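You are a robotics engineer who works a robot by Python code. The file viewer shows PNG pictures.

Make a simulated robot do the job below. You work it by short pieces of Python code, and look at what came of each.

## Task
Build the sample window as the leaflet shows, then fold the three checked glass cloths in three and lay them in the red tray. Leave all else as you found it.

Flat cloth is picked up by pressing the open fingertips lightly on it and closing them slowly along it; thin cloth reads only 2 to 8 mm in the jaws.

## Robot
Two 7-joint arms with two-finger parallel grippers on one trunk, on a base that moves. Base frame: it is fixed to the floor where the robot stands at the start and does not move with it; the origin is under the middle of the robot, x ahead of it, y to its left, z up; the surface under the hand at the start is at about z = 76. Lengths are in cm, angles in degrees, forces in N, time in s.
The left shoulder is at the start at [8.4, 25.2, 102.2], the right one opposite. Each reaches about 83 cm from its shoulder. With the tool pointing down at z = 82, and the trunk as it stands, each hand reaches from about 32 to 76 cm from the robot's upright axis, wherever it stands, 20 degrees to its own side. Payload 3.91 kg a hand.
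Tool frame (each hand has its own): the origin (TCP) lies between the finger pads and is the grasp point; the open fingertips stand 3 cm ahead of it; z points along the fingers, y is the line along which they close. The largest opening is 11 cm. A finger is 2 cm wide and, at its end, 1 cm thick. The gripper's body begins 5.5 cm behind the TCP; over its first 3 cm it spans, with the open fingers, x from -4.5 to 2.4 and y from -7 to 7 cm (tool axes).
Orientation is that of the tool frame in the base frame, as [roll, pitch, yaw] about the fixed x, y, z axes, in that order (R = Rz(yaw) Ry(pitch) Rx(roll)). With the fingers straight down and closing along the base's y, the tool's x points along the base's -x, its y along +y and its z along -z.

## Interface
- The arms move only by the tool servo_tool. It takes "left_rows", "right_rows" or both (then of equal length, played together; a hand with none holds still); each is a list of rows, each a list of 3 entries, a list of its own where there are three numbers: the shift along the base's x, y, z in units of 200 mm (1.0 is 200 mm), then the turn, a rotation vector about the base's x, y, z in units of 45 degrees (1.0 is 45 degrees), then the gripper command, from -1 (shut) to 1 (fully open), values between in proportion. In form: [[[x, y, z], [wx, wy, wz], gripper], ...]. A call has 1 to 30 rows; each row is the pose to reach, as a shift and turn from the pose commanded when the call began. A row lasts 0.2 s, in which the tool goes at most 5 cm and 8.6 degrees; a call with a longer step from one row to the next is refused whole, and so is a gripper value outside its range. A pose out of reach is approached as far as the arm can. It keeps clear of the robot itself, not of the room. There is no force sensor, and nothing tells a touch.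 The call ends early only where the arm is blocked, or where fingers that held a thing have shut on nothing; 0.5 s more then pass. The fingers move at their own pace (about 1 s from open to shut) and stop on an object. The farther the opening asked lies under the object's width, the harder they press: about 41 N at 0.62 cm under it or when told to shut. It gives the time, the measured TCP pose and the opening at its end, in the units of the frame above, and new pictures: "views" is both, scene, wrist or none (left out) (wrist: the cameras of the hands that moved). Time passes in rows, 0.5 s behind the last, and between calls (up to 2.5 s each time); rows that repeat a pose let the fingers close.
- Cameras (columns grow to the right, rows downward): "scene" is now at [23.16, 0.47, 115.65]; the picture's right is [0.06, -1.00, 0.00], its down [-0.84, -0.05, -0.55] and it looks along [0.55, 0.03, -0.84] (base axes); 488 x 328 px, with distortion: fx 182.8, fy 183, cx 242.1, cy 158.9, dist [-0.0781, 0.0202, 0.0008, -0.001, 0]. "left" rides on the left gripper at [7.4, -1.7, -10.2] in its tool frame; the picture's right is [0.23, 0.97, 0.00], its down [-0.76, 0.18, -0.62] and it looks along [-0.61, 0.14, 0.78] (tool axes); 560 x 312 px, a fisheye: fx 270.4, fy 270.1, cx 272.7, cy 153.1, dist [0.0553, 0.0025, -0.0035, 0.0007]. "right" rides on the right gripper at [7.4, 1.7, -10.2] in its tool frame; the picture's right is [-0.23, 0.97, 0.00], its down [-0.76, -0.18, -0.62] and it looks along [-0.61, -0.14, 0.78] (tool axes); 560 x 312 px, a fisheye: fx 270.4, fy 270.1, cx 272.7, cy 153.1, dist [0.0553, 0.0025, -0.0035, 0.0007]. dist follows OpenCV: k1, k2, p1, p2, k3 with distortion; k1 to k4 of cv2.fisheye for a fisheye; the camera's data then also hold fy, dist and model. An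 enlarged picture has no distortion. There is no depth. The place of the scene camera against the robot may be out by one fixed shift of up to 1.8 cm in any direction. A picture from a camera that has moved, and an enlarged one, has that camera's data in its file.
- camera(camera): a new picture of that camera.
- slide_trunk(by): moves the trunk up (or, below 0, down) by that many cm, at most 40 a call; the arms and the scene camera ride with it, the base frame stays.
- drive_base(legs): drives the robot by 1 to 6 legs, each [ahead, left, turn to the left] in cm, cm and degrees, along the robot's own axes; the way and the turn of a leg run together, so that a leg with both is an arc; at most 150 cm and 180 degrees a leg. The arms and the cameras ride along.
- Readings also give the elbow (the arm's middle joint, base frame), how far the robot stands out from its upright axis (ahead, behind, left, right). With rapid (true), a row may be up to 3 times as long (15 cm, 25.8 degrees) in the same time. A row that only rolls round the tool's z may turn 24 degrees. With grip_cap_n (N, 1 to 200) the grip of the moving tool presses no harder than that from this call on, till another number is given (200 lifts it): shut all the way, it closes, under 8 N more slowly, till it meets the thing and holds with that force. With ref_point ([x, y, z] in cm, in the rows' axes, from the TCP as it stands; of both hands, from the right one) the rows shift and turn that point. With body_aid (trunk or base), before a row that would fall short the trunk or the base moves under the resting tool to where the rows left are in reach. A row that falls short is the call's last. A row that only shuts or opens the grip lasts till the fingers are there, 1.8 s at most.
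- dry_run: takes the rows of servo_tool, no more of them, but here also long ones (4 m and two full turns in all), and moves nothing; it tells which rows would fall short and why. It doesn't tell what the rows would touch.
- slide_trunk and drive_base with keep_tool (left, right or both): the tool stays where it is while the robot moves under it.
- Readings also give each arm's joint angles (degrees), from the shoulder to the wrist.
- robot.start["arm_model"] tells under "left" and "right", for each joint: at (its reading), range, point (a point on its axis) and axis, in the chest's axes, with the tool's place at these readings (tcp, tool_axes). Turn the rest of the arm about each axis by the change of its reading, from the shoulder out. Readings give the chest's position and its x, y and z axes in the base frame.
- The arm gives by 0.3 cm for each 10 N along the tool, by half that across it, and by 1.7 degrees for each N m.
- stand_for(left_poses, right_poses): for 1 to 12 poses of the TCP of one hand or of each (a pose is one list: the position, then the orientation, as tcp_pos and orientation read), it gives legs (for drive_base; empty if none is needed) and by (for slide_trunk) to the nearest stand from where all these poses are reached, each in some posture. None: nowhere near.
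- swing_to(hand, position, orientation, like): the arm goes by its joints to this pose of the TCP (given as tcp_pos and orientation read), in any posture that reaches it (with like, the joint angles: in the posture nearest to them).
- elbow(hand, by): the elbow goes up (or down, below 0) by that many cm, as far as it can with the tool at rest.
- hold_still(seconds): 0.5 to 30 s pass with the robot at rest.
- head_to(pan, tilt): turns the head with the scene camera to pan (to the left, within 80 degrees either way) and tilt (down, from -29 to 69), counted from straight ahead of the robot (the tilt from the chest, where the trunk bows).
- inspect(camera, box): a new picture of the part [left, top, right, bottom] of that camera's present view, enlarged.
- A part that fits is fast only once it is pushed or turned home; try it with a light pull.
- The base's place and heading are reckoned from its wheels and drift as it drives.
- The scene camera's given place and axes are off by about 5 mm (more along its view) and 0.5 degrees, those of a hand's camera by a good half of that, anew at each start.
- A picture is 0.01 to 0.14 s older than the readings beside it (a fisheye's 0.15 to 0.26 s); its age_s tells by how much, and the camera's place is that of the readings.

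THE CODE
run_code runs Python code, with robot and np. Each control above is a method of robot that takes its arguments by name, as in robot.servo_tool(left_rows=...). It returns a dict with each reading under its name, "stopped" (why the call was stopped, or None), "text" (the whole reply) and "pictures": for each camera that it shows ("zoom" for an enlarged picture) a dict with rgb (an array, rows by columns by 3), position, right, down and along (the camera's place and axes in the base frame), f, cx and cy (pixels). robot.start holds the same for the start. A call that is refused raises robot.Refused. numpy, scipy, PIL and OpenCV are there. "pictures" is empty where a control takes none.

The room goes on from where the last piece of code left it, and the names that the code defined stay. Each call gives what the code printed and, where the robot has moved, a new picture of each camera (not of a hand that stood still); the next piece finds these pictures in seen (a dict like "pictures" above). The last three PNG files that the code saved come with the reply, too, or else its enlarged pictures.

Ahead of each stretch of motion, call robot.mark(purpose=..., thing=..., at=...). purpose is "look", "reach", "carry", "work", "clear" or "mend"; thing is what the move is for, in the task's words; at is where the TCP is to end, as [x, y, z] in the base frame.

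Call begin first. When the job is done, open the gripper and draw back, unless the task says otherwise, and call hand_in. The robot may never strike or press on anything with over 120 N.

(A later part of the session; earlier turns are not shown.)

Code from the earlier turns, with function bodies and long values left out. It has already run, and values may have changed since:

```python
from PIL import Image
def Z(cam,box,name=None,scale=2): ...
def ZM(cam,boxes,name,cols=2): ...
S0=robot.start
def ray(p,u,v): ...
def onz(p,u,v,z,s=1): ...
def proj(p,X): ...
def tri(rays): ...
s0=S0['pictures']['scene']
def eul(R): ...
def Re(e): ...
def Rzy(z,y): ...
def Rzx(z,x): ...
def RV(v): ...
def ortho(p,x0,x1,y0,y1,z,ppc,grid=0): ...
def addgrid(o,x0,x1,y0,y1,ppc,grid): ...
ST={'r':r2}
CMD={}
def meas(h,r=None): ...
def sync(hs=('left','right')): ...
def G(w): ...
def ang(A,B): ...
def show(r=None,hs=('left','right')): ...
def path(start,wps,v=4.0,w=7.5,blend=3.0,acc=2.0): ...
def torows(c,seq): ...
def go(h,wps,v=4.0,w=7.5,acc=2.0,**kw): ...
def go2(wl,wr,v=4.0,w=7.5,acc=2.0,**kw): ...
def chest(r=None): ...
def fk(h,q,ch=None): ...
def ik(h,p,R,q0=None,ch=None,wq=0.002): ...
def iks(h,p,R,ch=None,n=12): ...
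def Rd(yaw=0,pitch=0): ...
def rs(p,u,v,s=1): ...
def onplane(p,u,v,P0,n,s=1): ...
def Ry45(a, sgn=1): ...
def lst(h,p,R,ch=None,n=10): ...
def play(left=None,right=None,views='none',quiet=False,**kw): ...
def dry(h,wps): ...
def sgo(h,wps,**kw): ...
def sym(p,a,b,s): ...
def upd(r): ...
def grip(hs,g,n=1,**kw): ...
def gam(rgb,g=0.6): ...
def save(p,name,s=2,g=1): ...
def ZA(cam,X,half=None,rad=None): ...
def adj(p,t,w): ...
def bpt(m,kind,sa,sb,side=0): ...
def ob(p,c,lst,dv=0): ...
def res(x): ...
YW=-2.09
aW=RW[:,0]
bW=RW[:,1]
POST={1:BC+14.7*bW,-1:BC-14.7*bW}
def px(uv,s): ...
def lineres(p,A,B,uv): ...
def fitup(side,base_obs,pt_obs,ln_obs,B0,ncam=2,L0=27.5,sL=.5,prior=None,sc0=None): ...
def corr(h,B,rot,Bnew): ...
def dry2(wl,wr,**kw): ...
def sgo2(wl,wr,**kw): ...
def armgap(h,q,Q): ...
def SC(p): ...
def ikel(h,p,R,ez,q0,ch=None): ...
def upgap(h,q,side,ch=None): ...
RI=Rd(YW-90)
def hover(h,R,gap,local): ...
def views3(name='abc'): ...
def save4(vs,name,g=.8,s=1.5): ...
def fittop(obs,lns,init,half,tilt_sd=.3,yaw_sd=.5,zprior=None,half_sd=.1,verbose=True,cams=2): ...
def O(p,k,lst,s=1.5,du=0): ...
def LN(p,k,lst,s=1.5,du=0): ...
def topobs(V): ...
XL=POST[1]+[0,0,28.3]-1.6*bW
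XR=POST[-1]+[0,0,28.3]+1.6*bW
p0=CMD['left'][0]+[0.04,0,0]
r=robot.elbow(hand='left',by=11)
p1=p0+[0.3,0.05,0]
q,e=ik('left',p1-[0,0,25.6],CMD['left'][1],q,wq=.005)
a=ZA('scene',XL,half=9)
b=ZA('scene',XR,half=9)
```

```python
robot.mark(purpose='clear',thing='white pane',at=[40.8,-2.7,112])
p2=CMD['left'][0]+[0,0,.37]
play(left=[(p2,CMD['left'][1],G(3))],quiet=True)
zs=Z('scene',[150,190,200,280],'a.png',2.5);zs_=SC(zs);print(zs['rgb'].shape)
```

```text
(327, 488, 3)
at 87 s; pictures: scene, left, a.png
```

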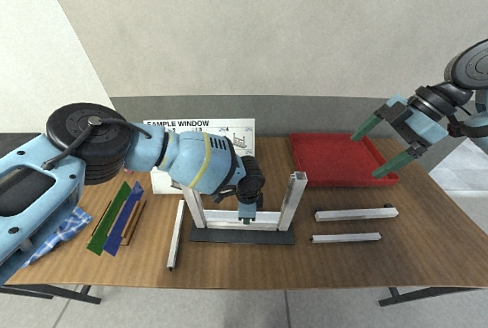

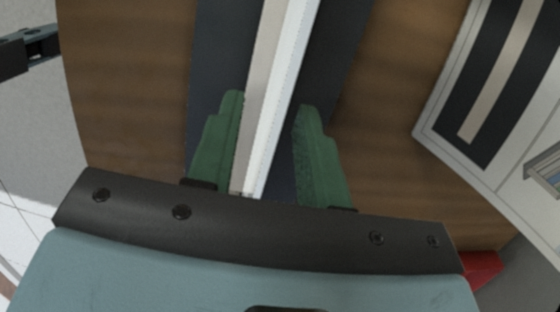

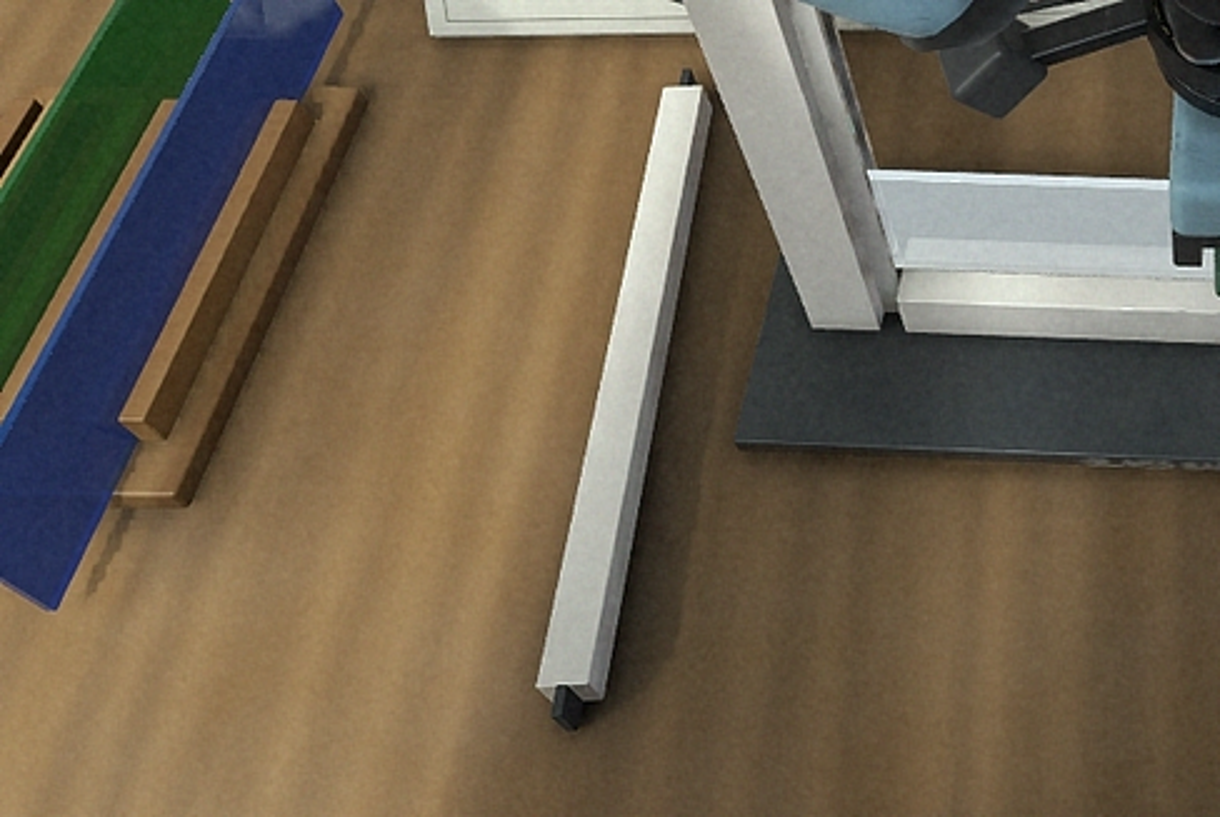

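```python
A=onz(zs_,604,700,75.8,2.5);B=onz(zs_,713,110,75.8,2.5);print('bottom right edge',A,B,np.linalg.norm(A-B))
t=onplane(zs_,590,685,A,[0,1,0],2.5);print('top right near',t)
zt=t[2]
for n,uv in dict(nl=(536,686),nr=(590,685),fl=(665,86),fr=(703,85),tongue_far=(687,70)).items(): print(n,onz(zs_,*uv,zt,2.5))
print('upright outer foot',onz(zs_,811,328,76.6,2.5))
# gripper body width from the start picture (right hand, near face at tool x=2.4)
p,R=meas('right',S0);s0_=adj(s0,np.array([.38,-.97,.26]),[0,0,0])
for uv in [(241,50),(327,58),(251,20),(329,28)]: print(R.T@(onplane(s0_,*uv,p+R@[2.4,0,0],R[:,0])-p))
```

```text
bottom right edge [25.81 19.78 75.8 ] [49.96 21.32 75.8 ] 24.19657406967227
top right near [25.83 19.78 77.62]
nl [25.79 21.66 77.62]
nr [25.83 19.78 77.62]
fl [50.09 23.15 77.62]
fr [50.14 21.42 77.62]
tongue_far [50.95 22.35 77.62]
upright outer foot [39.14 14.63 76.6 ]
[ 2.4   7.   -7.88]
[ 2.4  -5.96 -7.31]
[  2.4    5.66 -11.86]
[  2.4   -4.77 -11.35]
at 87 s; pictures: none, as the robot has not moved
```

```python
B1c=np.array([37.95,21.5,76.7]);d1=RV([0,0,3.65])[:,0]
RB1=Rd(-176.35);PB1=B1c-3.4*d1+[0.2,0,0];PB1[2]=79.25
robot.mark(purpose='reach',thing='first glazing bar',at=list(PB1))
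wl=[(p2+[0,0,6],None,G(3),.7),(p2+[0,0,24],None,G(3.6)),([35,10,113],Rd(-135),G(4)),([32.5,21.8,106],RB1,G(4)),(PB1+[-.8,.3,7],RB1,G(4))]
sgo('left',wl)
zl=Z('left',[170,0,380,200],None)
Image.fromarray(ortho(zl,22,42,12,28,77.6,45,1)).save('a.png')
Z('scene',[130,160,230,280],'b.png',2.5)
```

```text
left [33.94 21.62 86.14] [-179.9    0.     3.8] w 3.95 err [-0.02  0.04 -0.11] [0.1  0.01 0.15] q [105.6, 44.2, -123.7, 113.4, 75.8, -59.7, -103.2] elb [23.49, 45.71, 121.31]
at 92 s; pictures: scene, left, a.png, b.png
```

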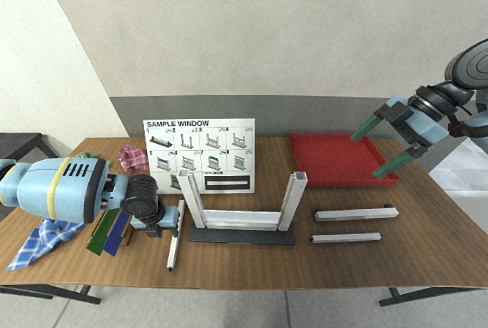

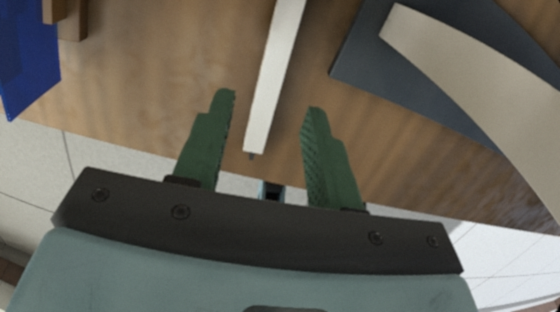

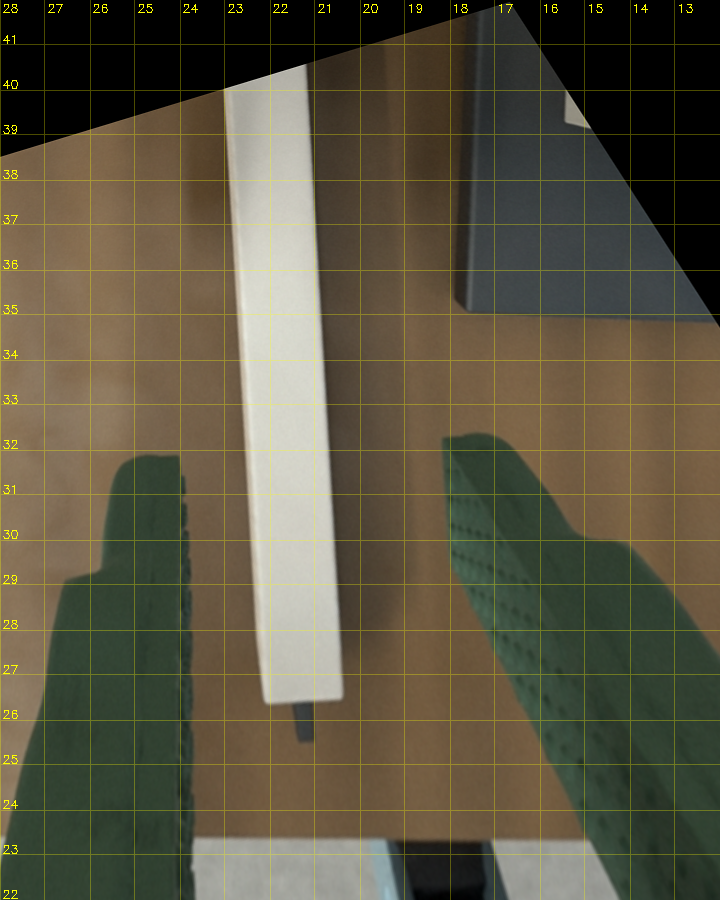

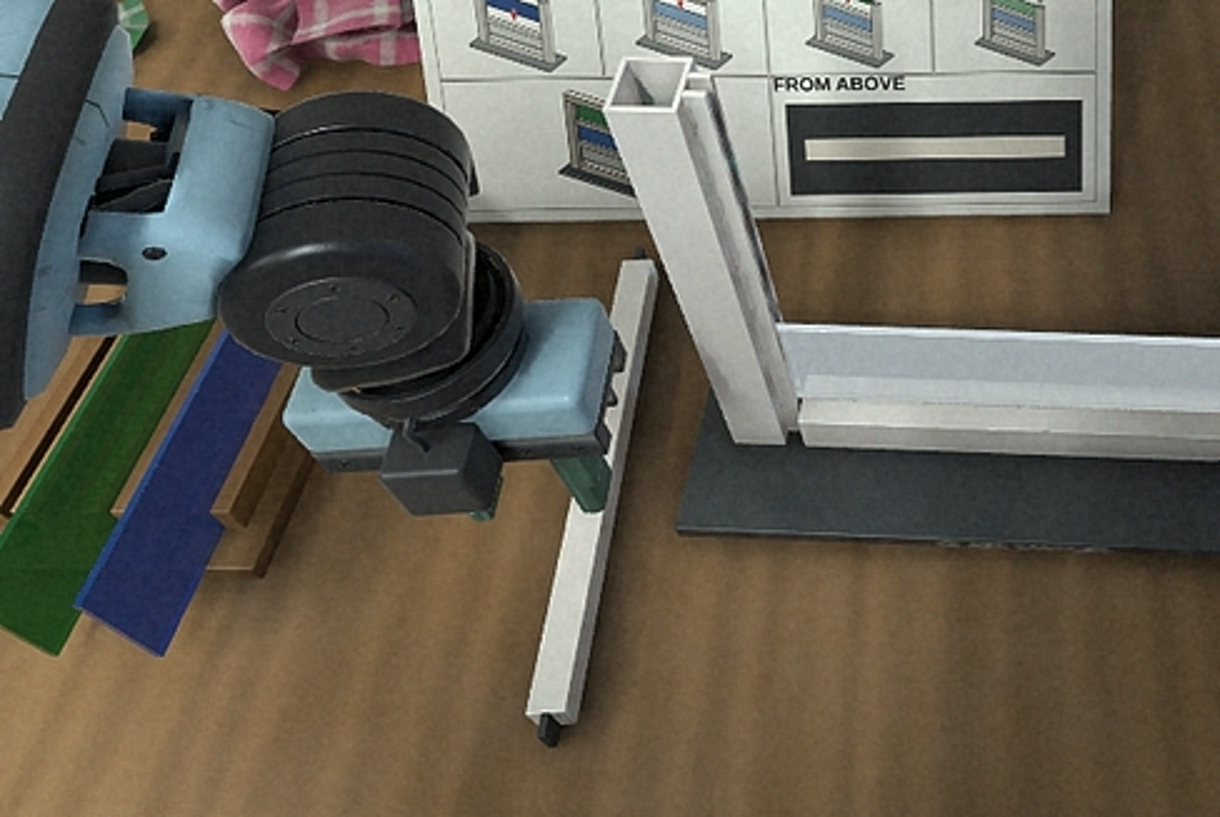

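```python
PB1=np.array([34.5,21.68,78.7]);RB1=Rd(-176.5)
robot.mark(purpose='reach',thing='first glazing bar',at=list(PB1))
sgo('left',[(PB1,RB1,G(3.4))],v=2)
grip(['left'],-1)
pg,Rg=meas('left')
loc=Rg.T@(np.array([37.95,21.9,75.5])-pg);print(loc)
hv=hover('left',RI,1.0,loc)+[0.9,0.3,0];print(hv)
wl=[(PB1+[-.3,.5,4],None,None,.5),(PB1+[-1,2.5,24],None),([36,20,112],Rd(-165)),([40,4,113],RI),(hv+[0,1,2],RI),(hv,RI,None,.6)]
sq=path(CMD['left'],wl)
for p,R,g in sq[::2]: print(p.round(),(p+R@(loc+[13.1,0,0])).round(),(p+R@(loc-[13.1,0,0])).round())
```

```text
left [34.5  21.71 78.73] [179.9   0.1   3.6] w 3.38 err [0.   0.03 0.03] [-0.11  0.09  0.1 ] q [97.0, 39.5, -125.8, 103.4, 71.4, -52.4, -104.2] elb [24.6, 43.58, 117.2]
left [34.49 21.74 78.72] [-179.9    0.1    3.6] w 1.71 err [-0.01  0.06  0.02] [0.09 0.11 0.1 ] q [97.1, 39.5, -125.8, 103.5, 71.2, -52.6, -103.9] elb [24.7, 43.61, 117.2]
[3.47 0.06 3.21]
[ 40.59  -4.77 109.01]
[34. 22. 79.] [51. 23. 76.] [25. 21. 76.]
[34. 22. 83.] [51. 23. 80.] [25. 22. 80.]
[34. 23. 90.] [50. 24. 87.] [24. 22. 87.]
[34. 24. 98.] [50. 25. 95.] [24. 23. 95.]
[ 34.  23. 105.] [ 51.  25. 102.] [ 25.  22. 102.]
[ 36.  20. 111.] [ 52.  24. 108.] [ 27.  17. 108.]
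[ 37.  17. 112.] [ 51.  25. 109.] [ 28.  12. 109.]
[ 38.  14. 112.] [ 49.  25. 109.] [ 31.   7. 109.]
[ 38.  10. 113.] [ 47.  25. 109.] [ 34.   2. 109.]
[ 39.   7. 113.] [ 44.  23. 110.] [ 37.  -2. 110.]
[ 40.   3. 113.] [ 41.  20. 109.] [ 39.  -6. 109.]
[ 41.  -3. 111.] [ 41.  14. 108.] [ 40. -13. 108.]
[ 41.  -5. 109.] [ 41.  12. 106.] [ 40. -14. 106.]
at 94 s; pictures: scene, left
```

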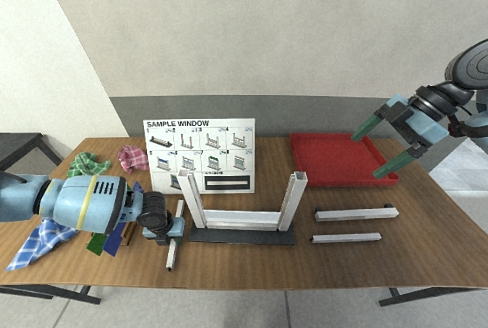

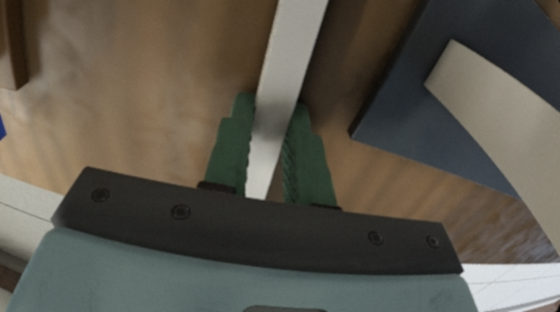

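```python
RI2=RV([0,-.5,0])@Rd(YW-90-.2)
wl=[(PB1+[-.3,.5,4],None,None,.5),(PB1+[-1,2.5,24],None),([36,20,112],Rd(-165)),([40,4,113],RI2),(hv+[0,1,2],RI2),(hv,RI2,None,.6)]
robot.mark(purpose='carry',thing='first glazing bar over the grooves',at=list(hv))
sgo('left',wl)
def views3():
    return ZA('scene',XL,half=9),ZA('scene',XR,half=9),ZA('right',XR,half=16),ZA('right',XL,half=25)
V=views3();save4(V[:2],'a.png',1,1.5);save4(V[2:],'b.png',1,1.5)
```

```text
left [ 40.64  -4.72 108.9 ] [179.5   0.1  87.9] w 1.67 err [ 0.05  0.05 -0.11] [-0.12  0.    0.19] q [129.1, 2.4, -112.9, 83.6, 117.3, -72.8, -19.8] elb [28.81, 22.88, 135.49]
at 100 s; pictures: scene, left, a.png, b.png
```

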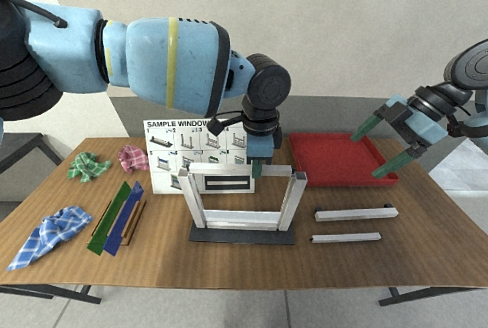

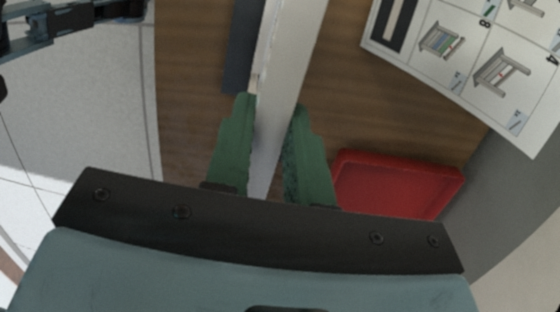

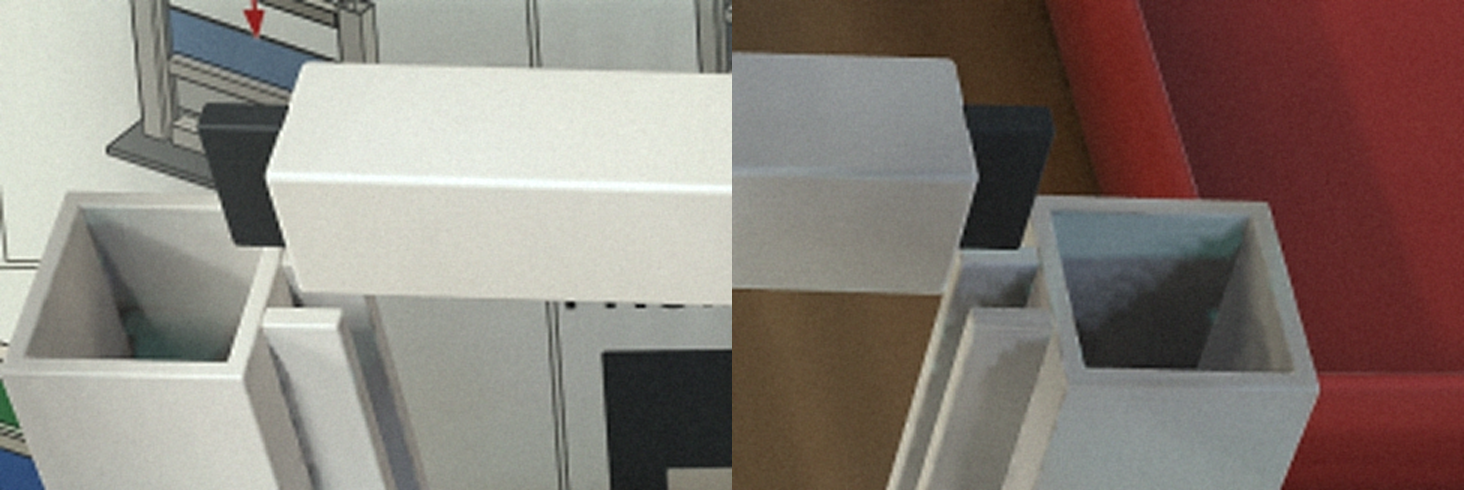

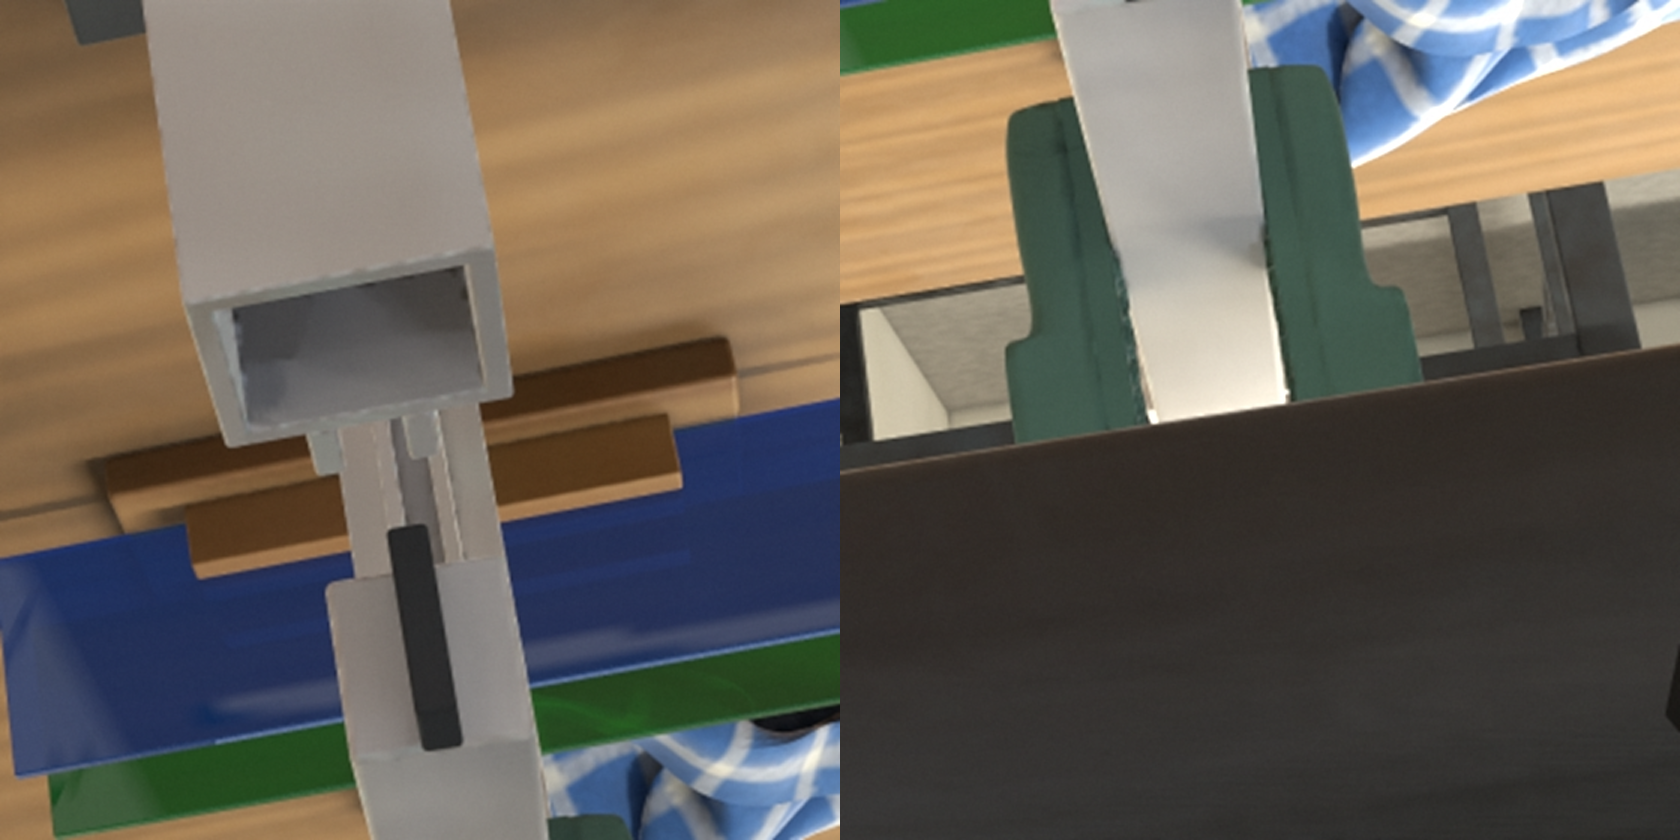

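```python
obs=O(V[0],0,[(('U',1,-1.4,1.4),(3,374)),(('U',1,-1.4,-1.4),(244,379)),(('U',1,1.4,1.4),(66,192)),(('U',1,-.6,-2.37),(338,326)),(('U',1,-.35,-2.37),(341,309)),(('P',1,.9,0,1.8),(304,61)),(('P',1,-.9,0,1.8),(267,180)),(('P',1,-.9,0,0),(303,291)),(('P',1,-.18,.95,0),(236,245))])
obs+=O(V[1],0,[(('U',-1,-1.4,1.4),(1319,388)),(('U',-1,-1.4,-1.4),(1067,384)),(('U',-1,1.4,1.4),(1269,203)),(('U',-1,1.4,-1.4),(1032,196)),(('U',-1,-.6,-2.37),(974,326)),(('U',-1,-.35,-2.37),(972,308)),(('P',-1,.9,0,1.8),(953,58)),(('P',-1,-.9,0,1.8),(978,179)),(('P',-1,-.9,0,0),(943,294)),(('P',-1,-.18,.95,0),(1019,248))],du=732)
obs+=O(V[2],1,[(('U',-1,1.4,1.4),(187,305)),(('U',-1,-1.4,1.4),(491,245)),(('U',-1,-1.4,-1.4),(513,395)),(('U',-1,1.4,-1.4),(228,448)),(('U',-1,.6,-2.37),(316,475)),(('U',-1,-.35,-2.37),(413,457)),(('U',-1,-.6,-2.37),(439,453)),(('P',-1,.9,0,0),(326,584)),(('P',-1,-.9,0,0),(501,558)),(('P',-1,.9,0,1.8),(355,760)),(('P',-1,-.9,0,1.8),(538,736)),(('P',-1,.18,.95,0),(387,529)),(('P',-1,-.18,.95,0),(426,523))])
lns=LN(V[3],1,[(('P',-1,.9,0,1.8),('P',1,.9,0,1.8),(1158,420)),(('P',-1,-.9,0,1.8),('P',1,-.9,0,1.8),(1284,402))],du=840)
Ce,mid,rot=fittop(obs,lns,[0,0,1],12.15,tilt_sd=.8,yaw_sd=1)
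```

```text
tops [0.07 0.08 0.7 ] [ 0.03 -0.04 -0.22] span 29.52 | part off [-0.01  0.37  0.96] rot [-0.22  1.11 -0.52] half 12.23
ends off: left [ 0.03 -0.76  0.91] right [-0.09  1.51  1.02]
res [-2.5 -0.4 -1.8 -0.8 -0.4  0.6  1.8  0.   3.   0.4  2.8  3.5 -0.   0.4
 -1.9 -1.  -0.8 -3.1  1.2  0.5  1.5 -1.9  0.4 -1.4 -2.  -1.4 -1.6 -1.8
 -2.5 -1.1 -0.7  4.6 -1.4  3.3  2.4 -0.4  2.4 -0.2 -1.6 -1.3  2.5 -2.3
  0.  -2.1 -0.1 -1.1  2.5  0.6  0.6  0.7 -0.2  0.3 -0.4  3.9  2.4  1.7
 -3.8 -3.8 -3.1 -6.9  1.1  5.5 -0.4  5.4 -0.6 -0. ] cams [ 0.3  -1.02 -0.07  0.26 -0.24  0.13 -0.11  0.02 -0.71  1.08  0.91  0.02]
at 100 s; pictures: none, as the robot has not moved
```

```python
def seth(k,h): return k[:4]+(h,) if k[0]=='P' and k[4]==1.8 else k
obs=[(p,k,seth(key,2.0),uv) for p,k,key,uv in obs];lns=[(p,k,seth(a,2.0),seth(b,2.0),uv) for p,k,a,b,uv in lns]
Ce,mid,rot=fittop(obs,lns,[0,0,1],12.15,tilt_sd=.8,yaw_sd=1)
pn,Rn=corr('left',Ce,rot*[1,0,1],mid+[0,0,.4]);print(pn-CMD['left'][0])
robot.mark(purpose='carry',thing='first glazing bar into the grooves',at=list(pn))
go('left',[(pn,Rn)],v=1.0)
V=views3();save4(V[:2],'a.png',1,1.5);save4(V[2:3],'b.png',1,1.5)
```

```text
tops [0.09 0.19 0.8 ] [ 0.08 -0.1  -0.15] span 29.69 | part off [0.   0.38 0.89] rot [-0.37  0.13 -0.6 ] half 12.3
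ends off: left [ 0.07 -0.77  0.81] right [-0.09  1.54  0.97]
res [-1.6 -0.4 -1.8 -0.9 -0.1  1.   1.3 -0.   2.5  0.4  1.  -0.1 -1.4 -2.2
 -0.4  2.2  1.  -0.2  0.4  0.4  1.9 -2.  -0.2 -1.  -1.5 -1.  -0.8 -1.7
 -1.7 -0.9  0.5  0.8 -0.6  0.5  0.9  2.6  0.7  2.5  0.5 -1.7  0.5 -0.8
 -1.7 -1.3  1.6 -1.8  3.3  0.2  0.2  0.9 -0.9  0.5 -0.1  0.9  0.2 -2.1
 -0.6  2.7 -2.2 -1.3  0.4  2.2 -1.5  2.  -0.5  0. ] cams [ 0.25 -0.97  0.21  0.21 -0.1   0.14 -0.17 -0.43 -0.19  0.56  0.58  0.05]
[ 0.04 -0.4  -0.51]
left [ 40.64  -5.1  108.42] [179.5  -0.4  88.4] w 1.67 err [ 0.01  0.07 -0.08] [ 0.01 -0.01  0.09] q [128.7, 1.4, -113.1, 82.8, 117.1, -72.9, -19.2] elb [28.82, 22.31, 135.21]
at 101 s; pictures: scene, left, a.png, b.png
```

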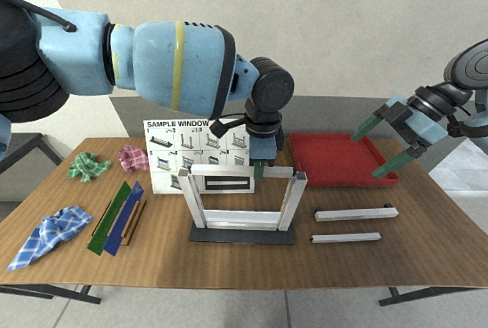

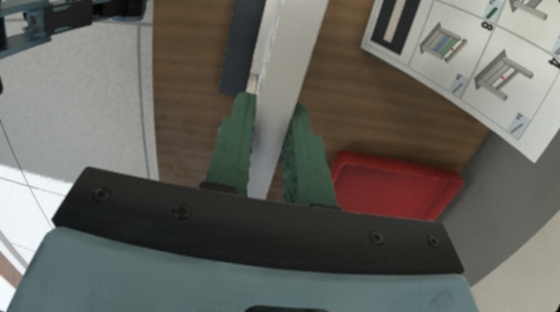

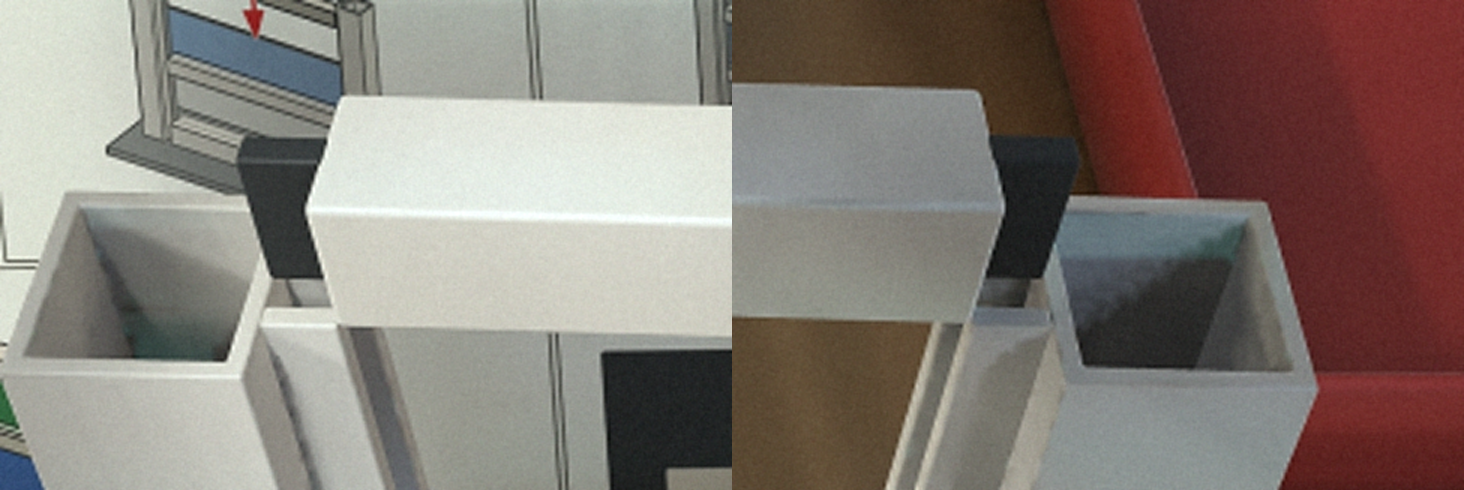

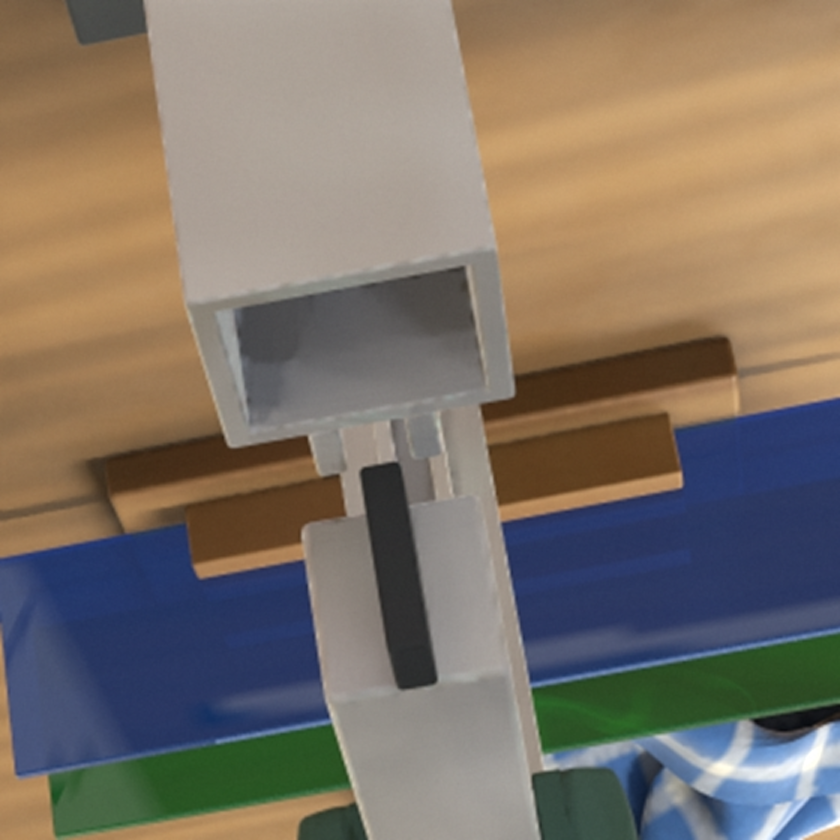

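```python
p0=CMD['left'][0].copy()
robot.mark(purpose='work',thing='first glazing bar down the grooves',at=list(p0-[0,0,18.5]))
go('left',[(p0+[0,0,-.9],None,None,.6),(p0+[0,0,-2.6],None)],v=.7)
V=views3();save4(V[:2],'a.png',1,1.5)
```

```text
left [ 40.59  -5.16 106.04] [179.4  -1.6  88.3] w 1.71 err [-0.04  0.01  0.14] [ 1.21 -0.15 -0.01] q [126.5, 0.3, -114.4, 82.6, 115.0, -72.0, -18.2] elb [29.31, 21.71, 133.91]
at 102 s; pictures: scene, left, a.png
```

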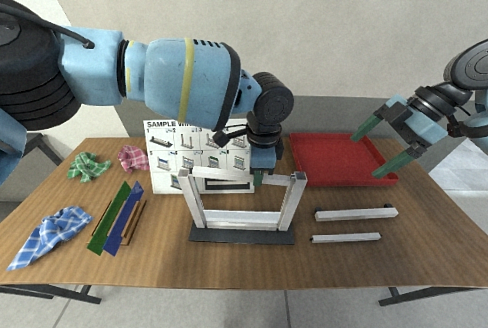

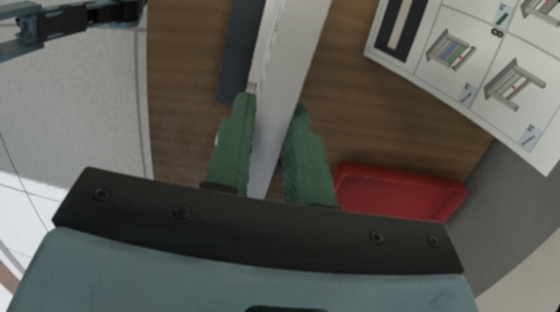

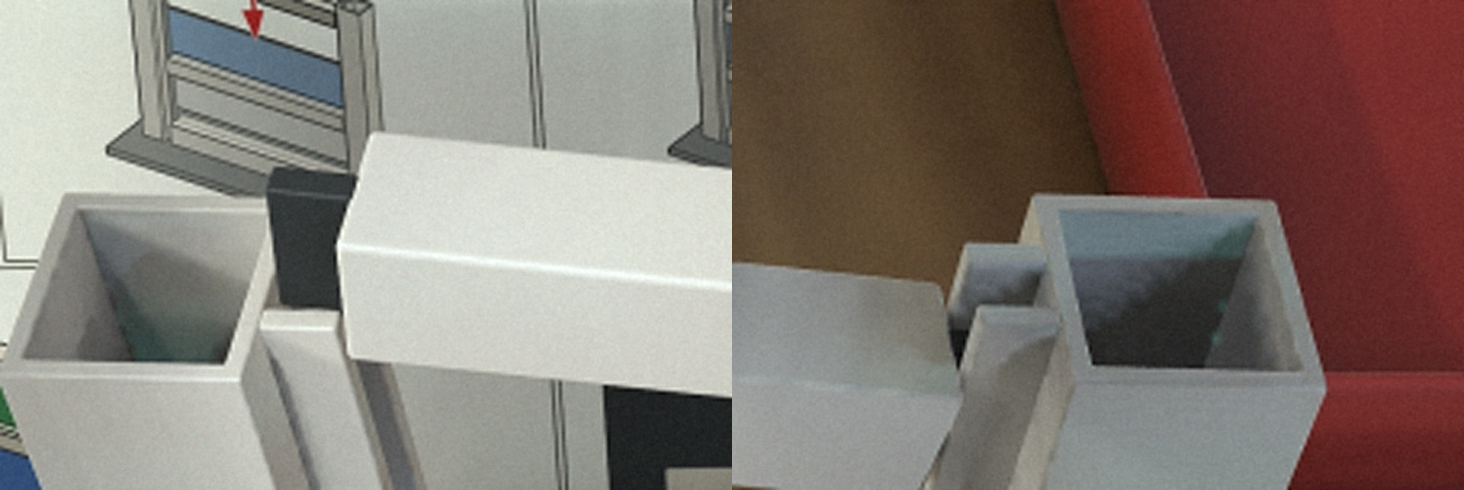

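```python
c=ZA('right',XR+[0,5,0],half=40);l=Z('left',[200,0,350,150])
save4([c,l],'b.png',1,1.5)
a=ZA('scene',XL,half=5);save(a,'a.png',2.5)
```

```text
at 102 s; pictures: b.png, a.png
```

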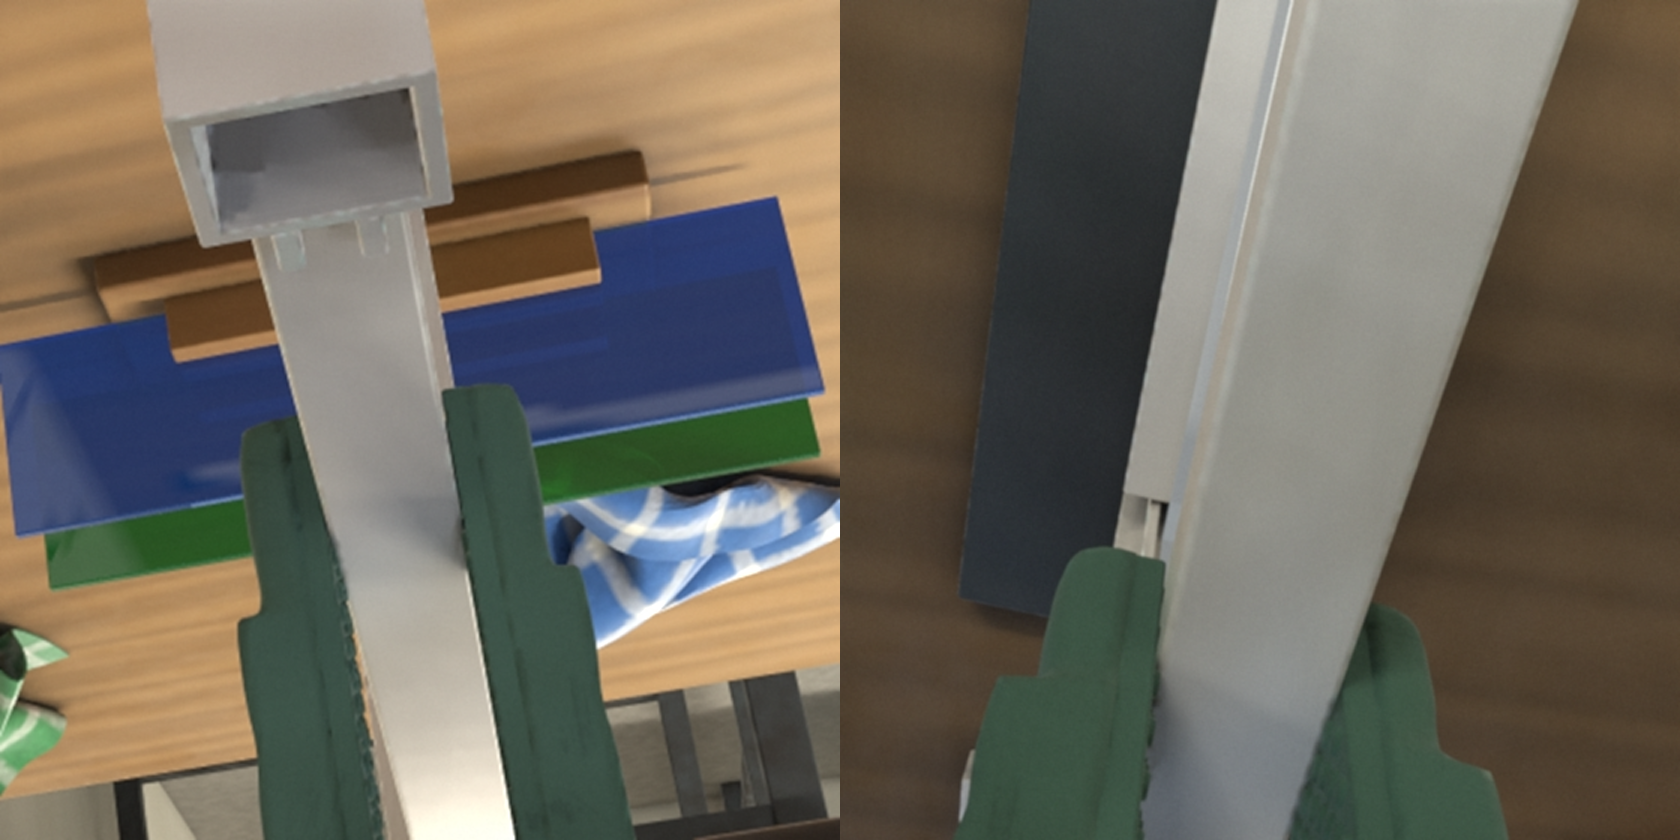

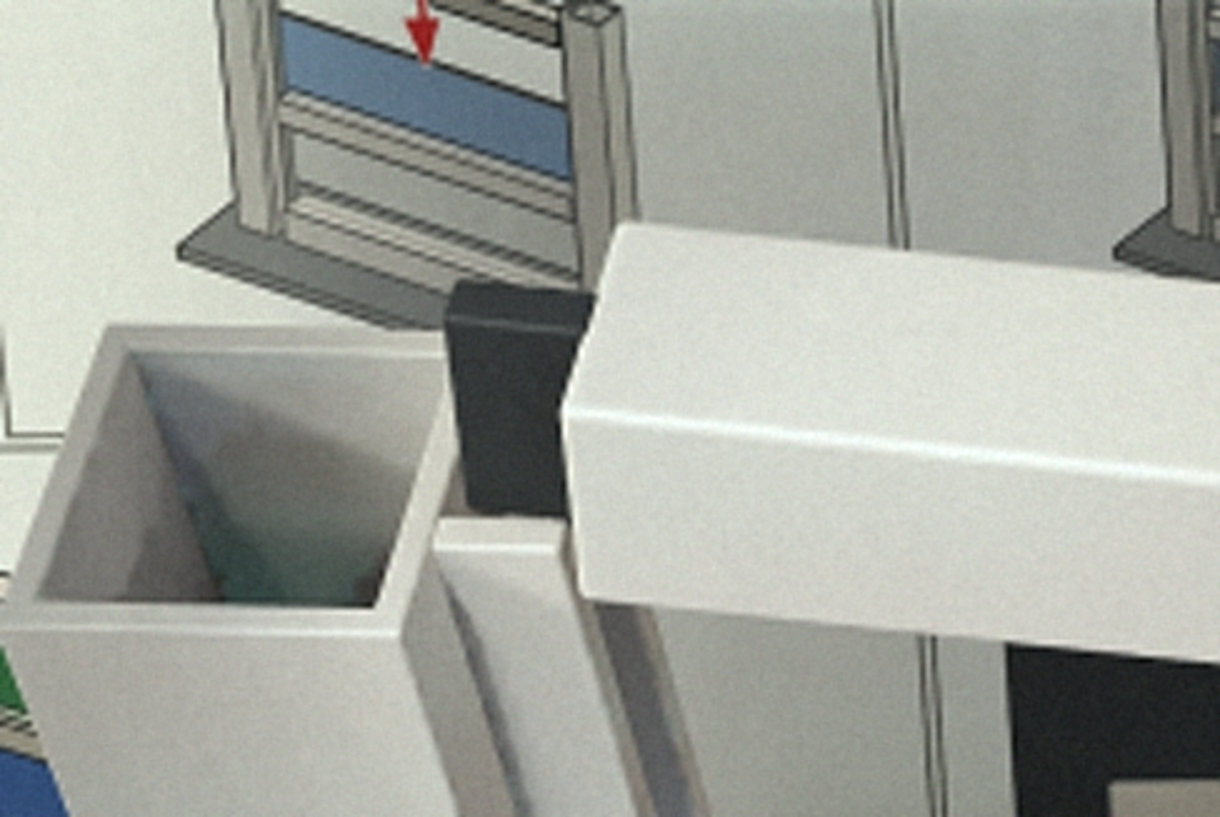

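```python
robot.mark(purpose='mend',thing='left tongue of the first glazing bar',at=list(CMD['left'][0]+[0,0,.8]))
def about(h,P,rot,dp=(0,0,0),base=None):
    p,R=base or CMD[h][:2];D=RV(rot);return P+D@(p-P)+np.array(dp),D@R
PR=POST[-1]+1.9*bW+[0,0,26.5]
pa=CMD['left'][0]+[0,0,.8]
pb,Rb=about('left',PR,[0,0,-.5],[0,0,.8])
go('left',[(pa,None),(pb,Rb,None,.3)],v=.6,w=1,acc=1)
V=views3();save4(V[:2],'a.png',1,1.5);save4(V[2:],'b.png',1,1.5)
```

```text
left [ 40.67  -5.14 106.66] [179.5  -0.4  87.9] w 1.67 err [-0.04  0.04 -0.04] [ 0.01 -0.01  0.09] q [126.6, 1.2, -113.5, 82.9, 115.1, -71.8, -19.0] elb [29.29, 22.2, 134.09]
at 103 s; pictures: scene, left, a.png, b.png
```

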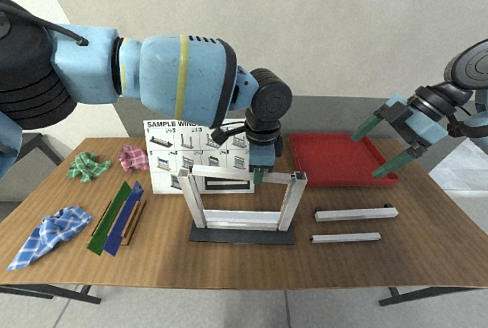

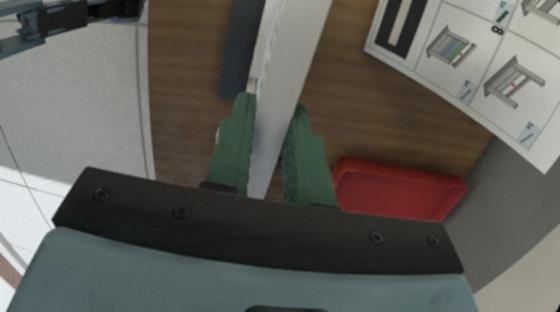

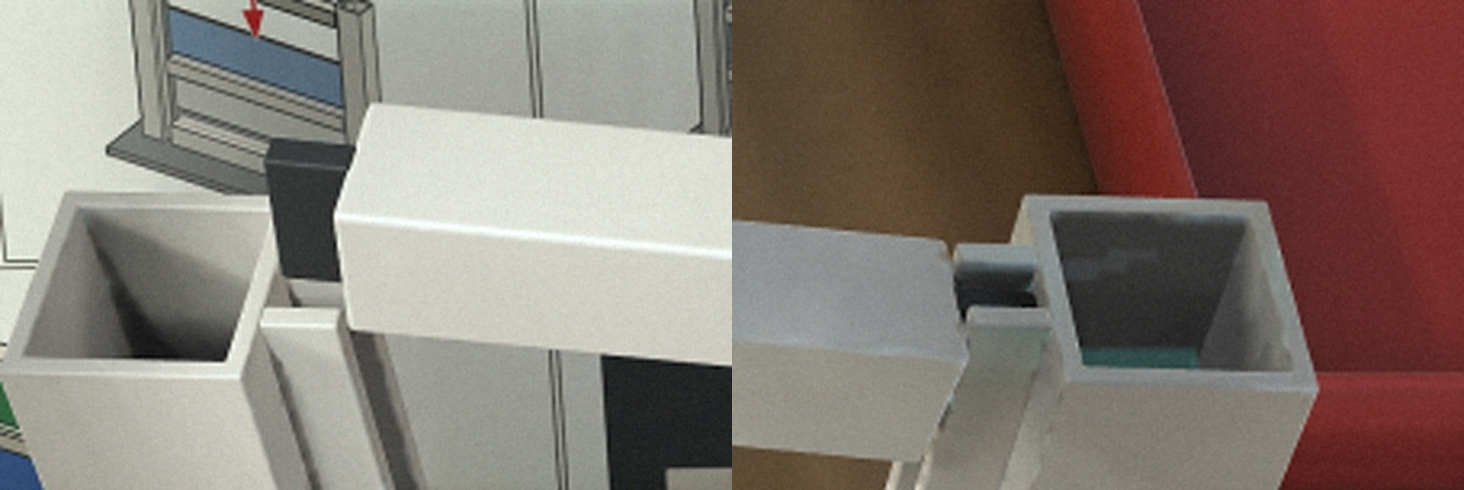

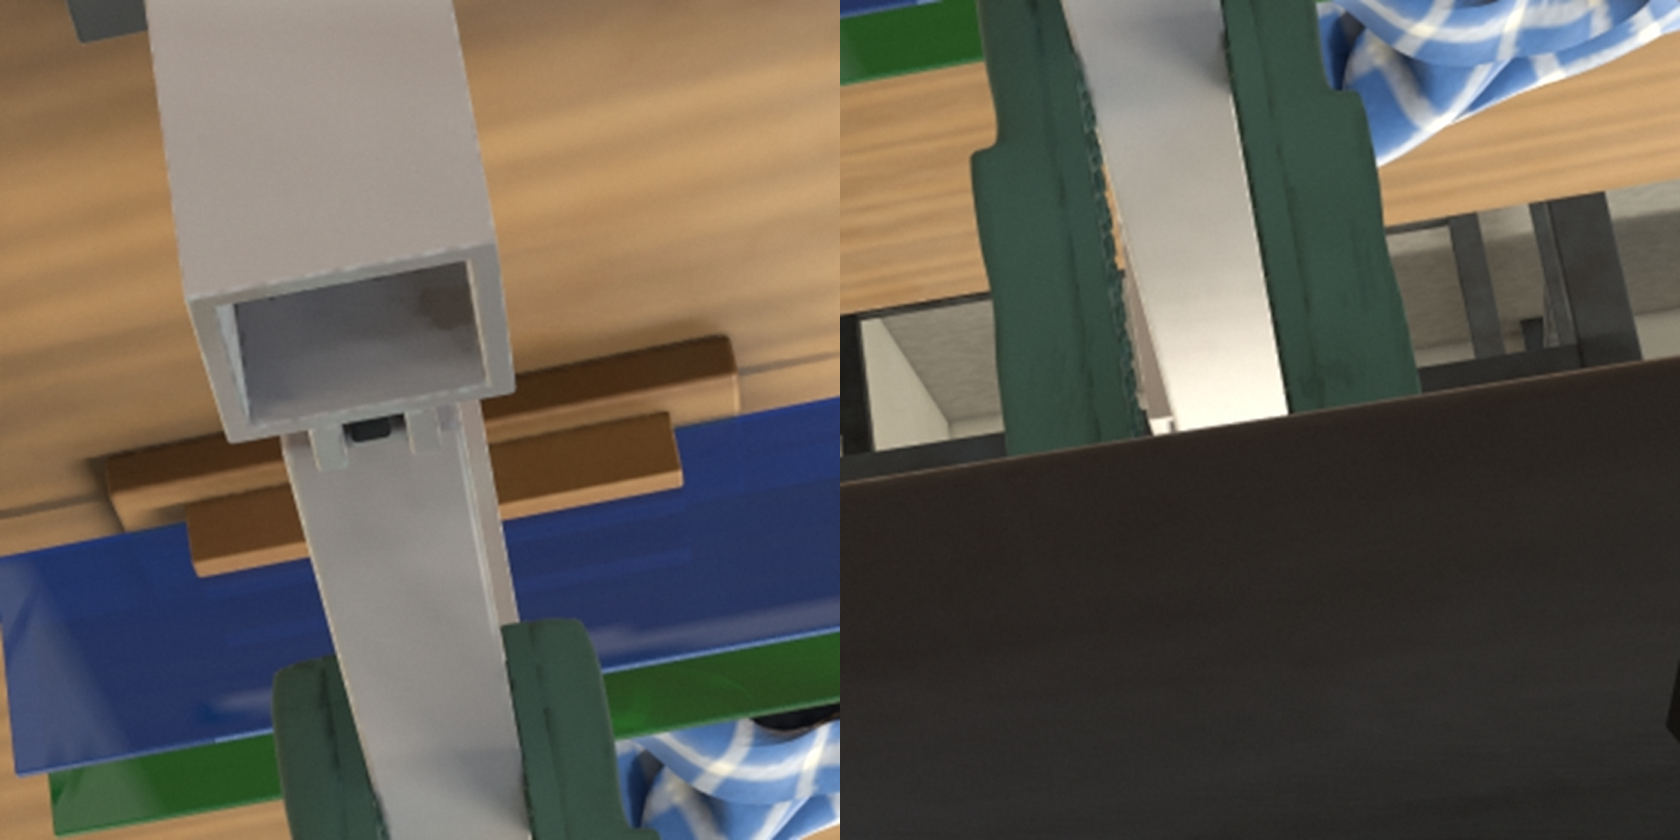

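```python
PR=POST[-1]+1.9*bW+[0,0,26.8]
base=(CMD['left'][0].copy(),CMD['left'][1].copy())
pb,Rb=about('left',PR,-2.3*aW,base=base)
go('left',[(pb,Rb)],v=.6,w=.9,acc=1)
V=views3();save4(V[:2],'a.png',1,1.5)
```

```text
left [ 40.68  -5.08 106.29] [179.4   1.7  87.9] w 1.67 err [-0.03 -0.02 -0.04] [ 0.21 -0.12  0.09] q [127.1, 2.4, -114.1, 84.5, 115.6, -69.1, -19.1] elb [29.32, 22.9, 134.08]
at 104 s; pictures: scene, left, a.png
```

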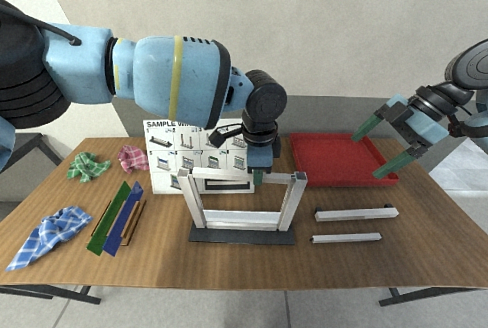

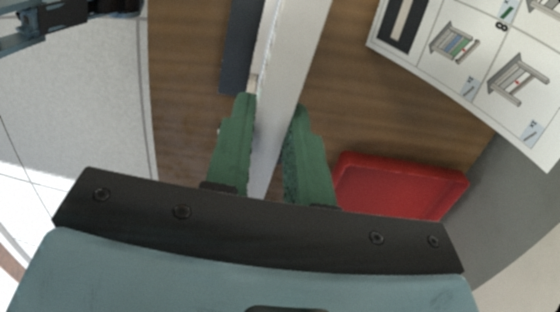

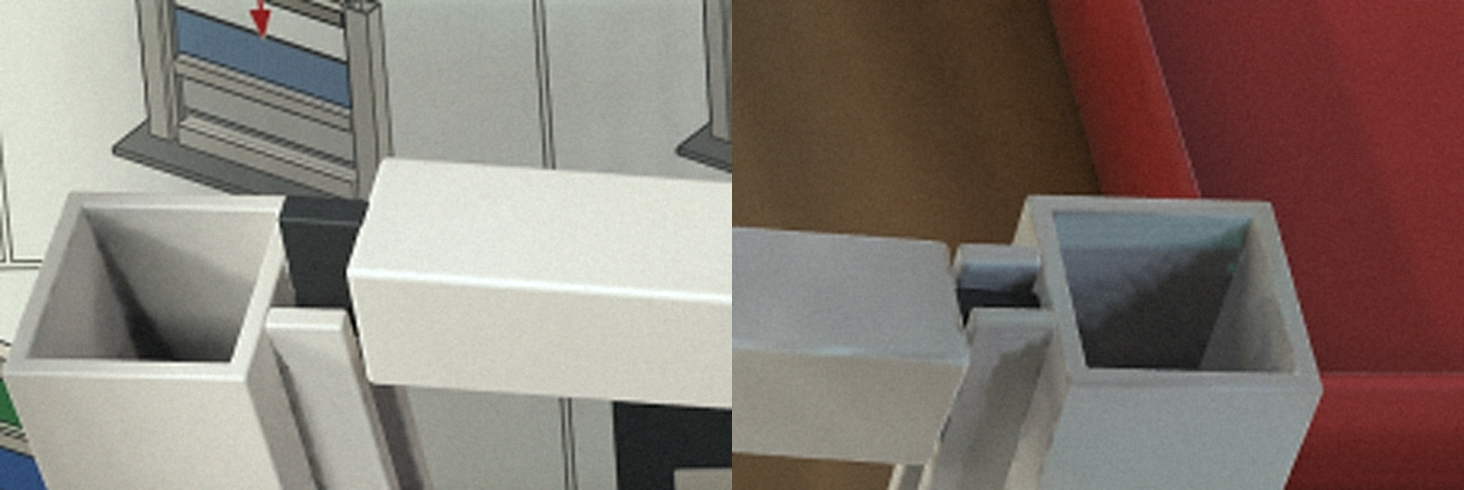

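```python
pb,Rb=about('left',PR,-6.1*aW,[0,.05,0],base=base)
q,e=ik('left',pb-[0,0,16],Rb,wq=.005);print(upgap('left',q,1))
robot.mark(purpose='work',thing='first glazing bar down onto the white pane',at=list(pb-[0,0,15.8]))
go('left',[(pb-[0,0,.5],Rb),(pb-[0,0,14.6],None),(pb-[0,0,16.1],None,None,.35)],v=1.8,w=1.5)
zs=Z('scene',[180,180,310,255],'b.png',2.5)
```

```text
10.7
left [40.79 -4.84 89.74] [179.5   5.3  87.7] w 1.67 err [ 0.07 -0.01  0.14] [ 0.41 -0.02 -0.11] q [110.9, -0.1, -124.0, 80.7, 104.3, -52.7, -17.8] elb [31.2, 21.71, 124.38]
at 107 s; pictures: scene, left, b.png
```

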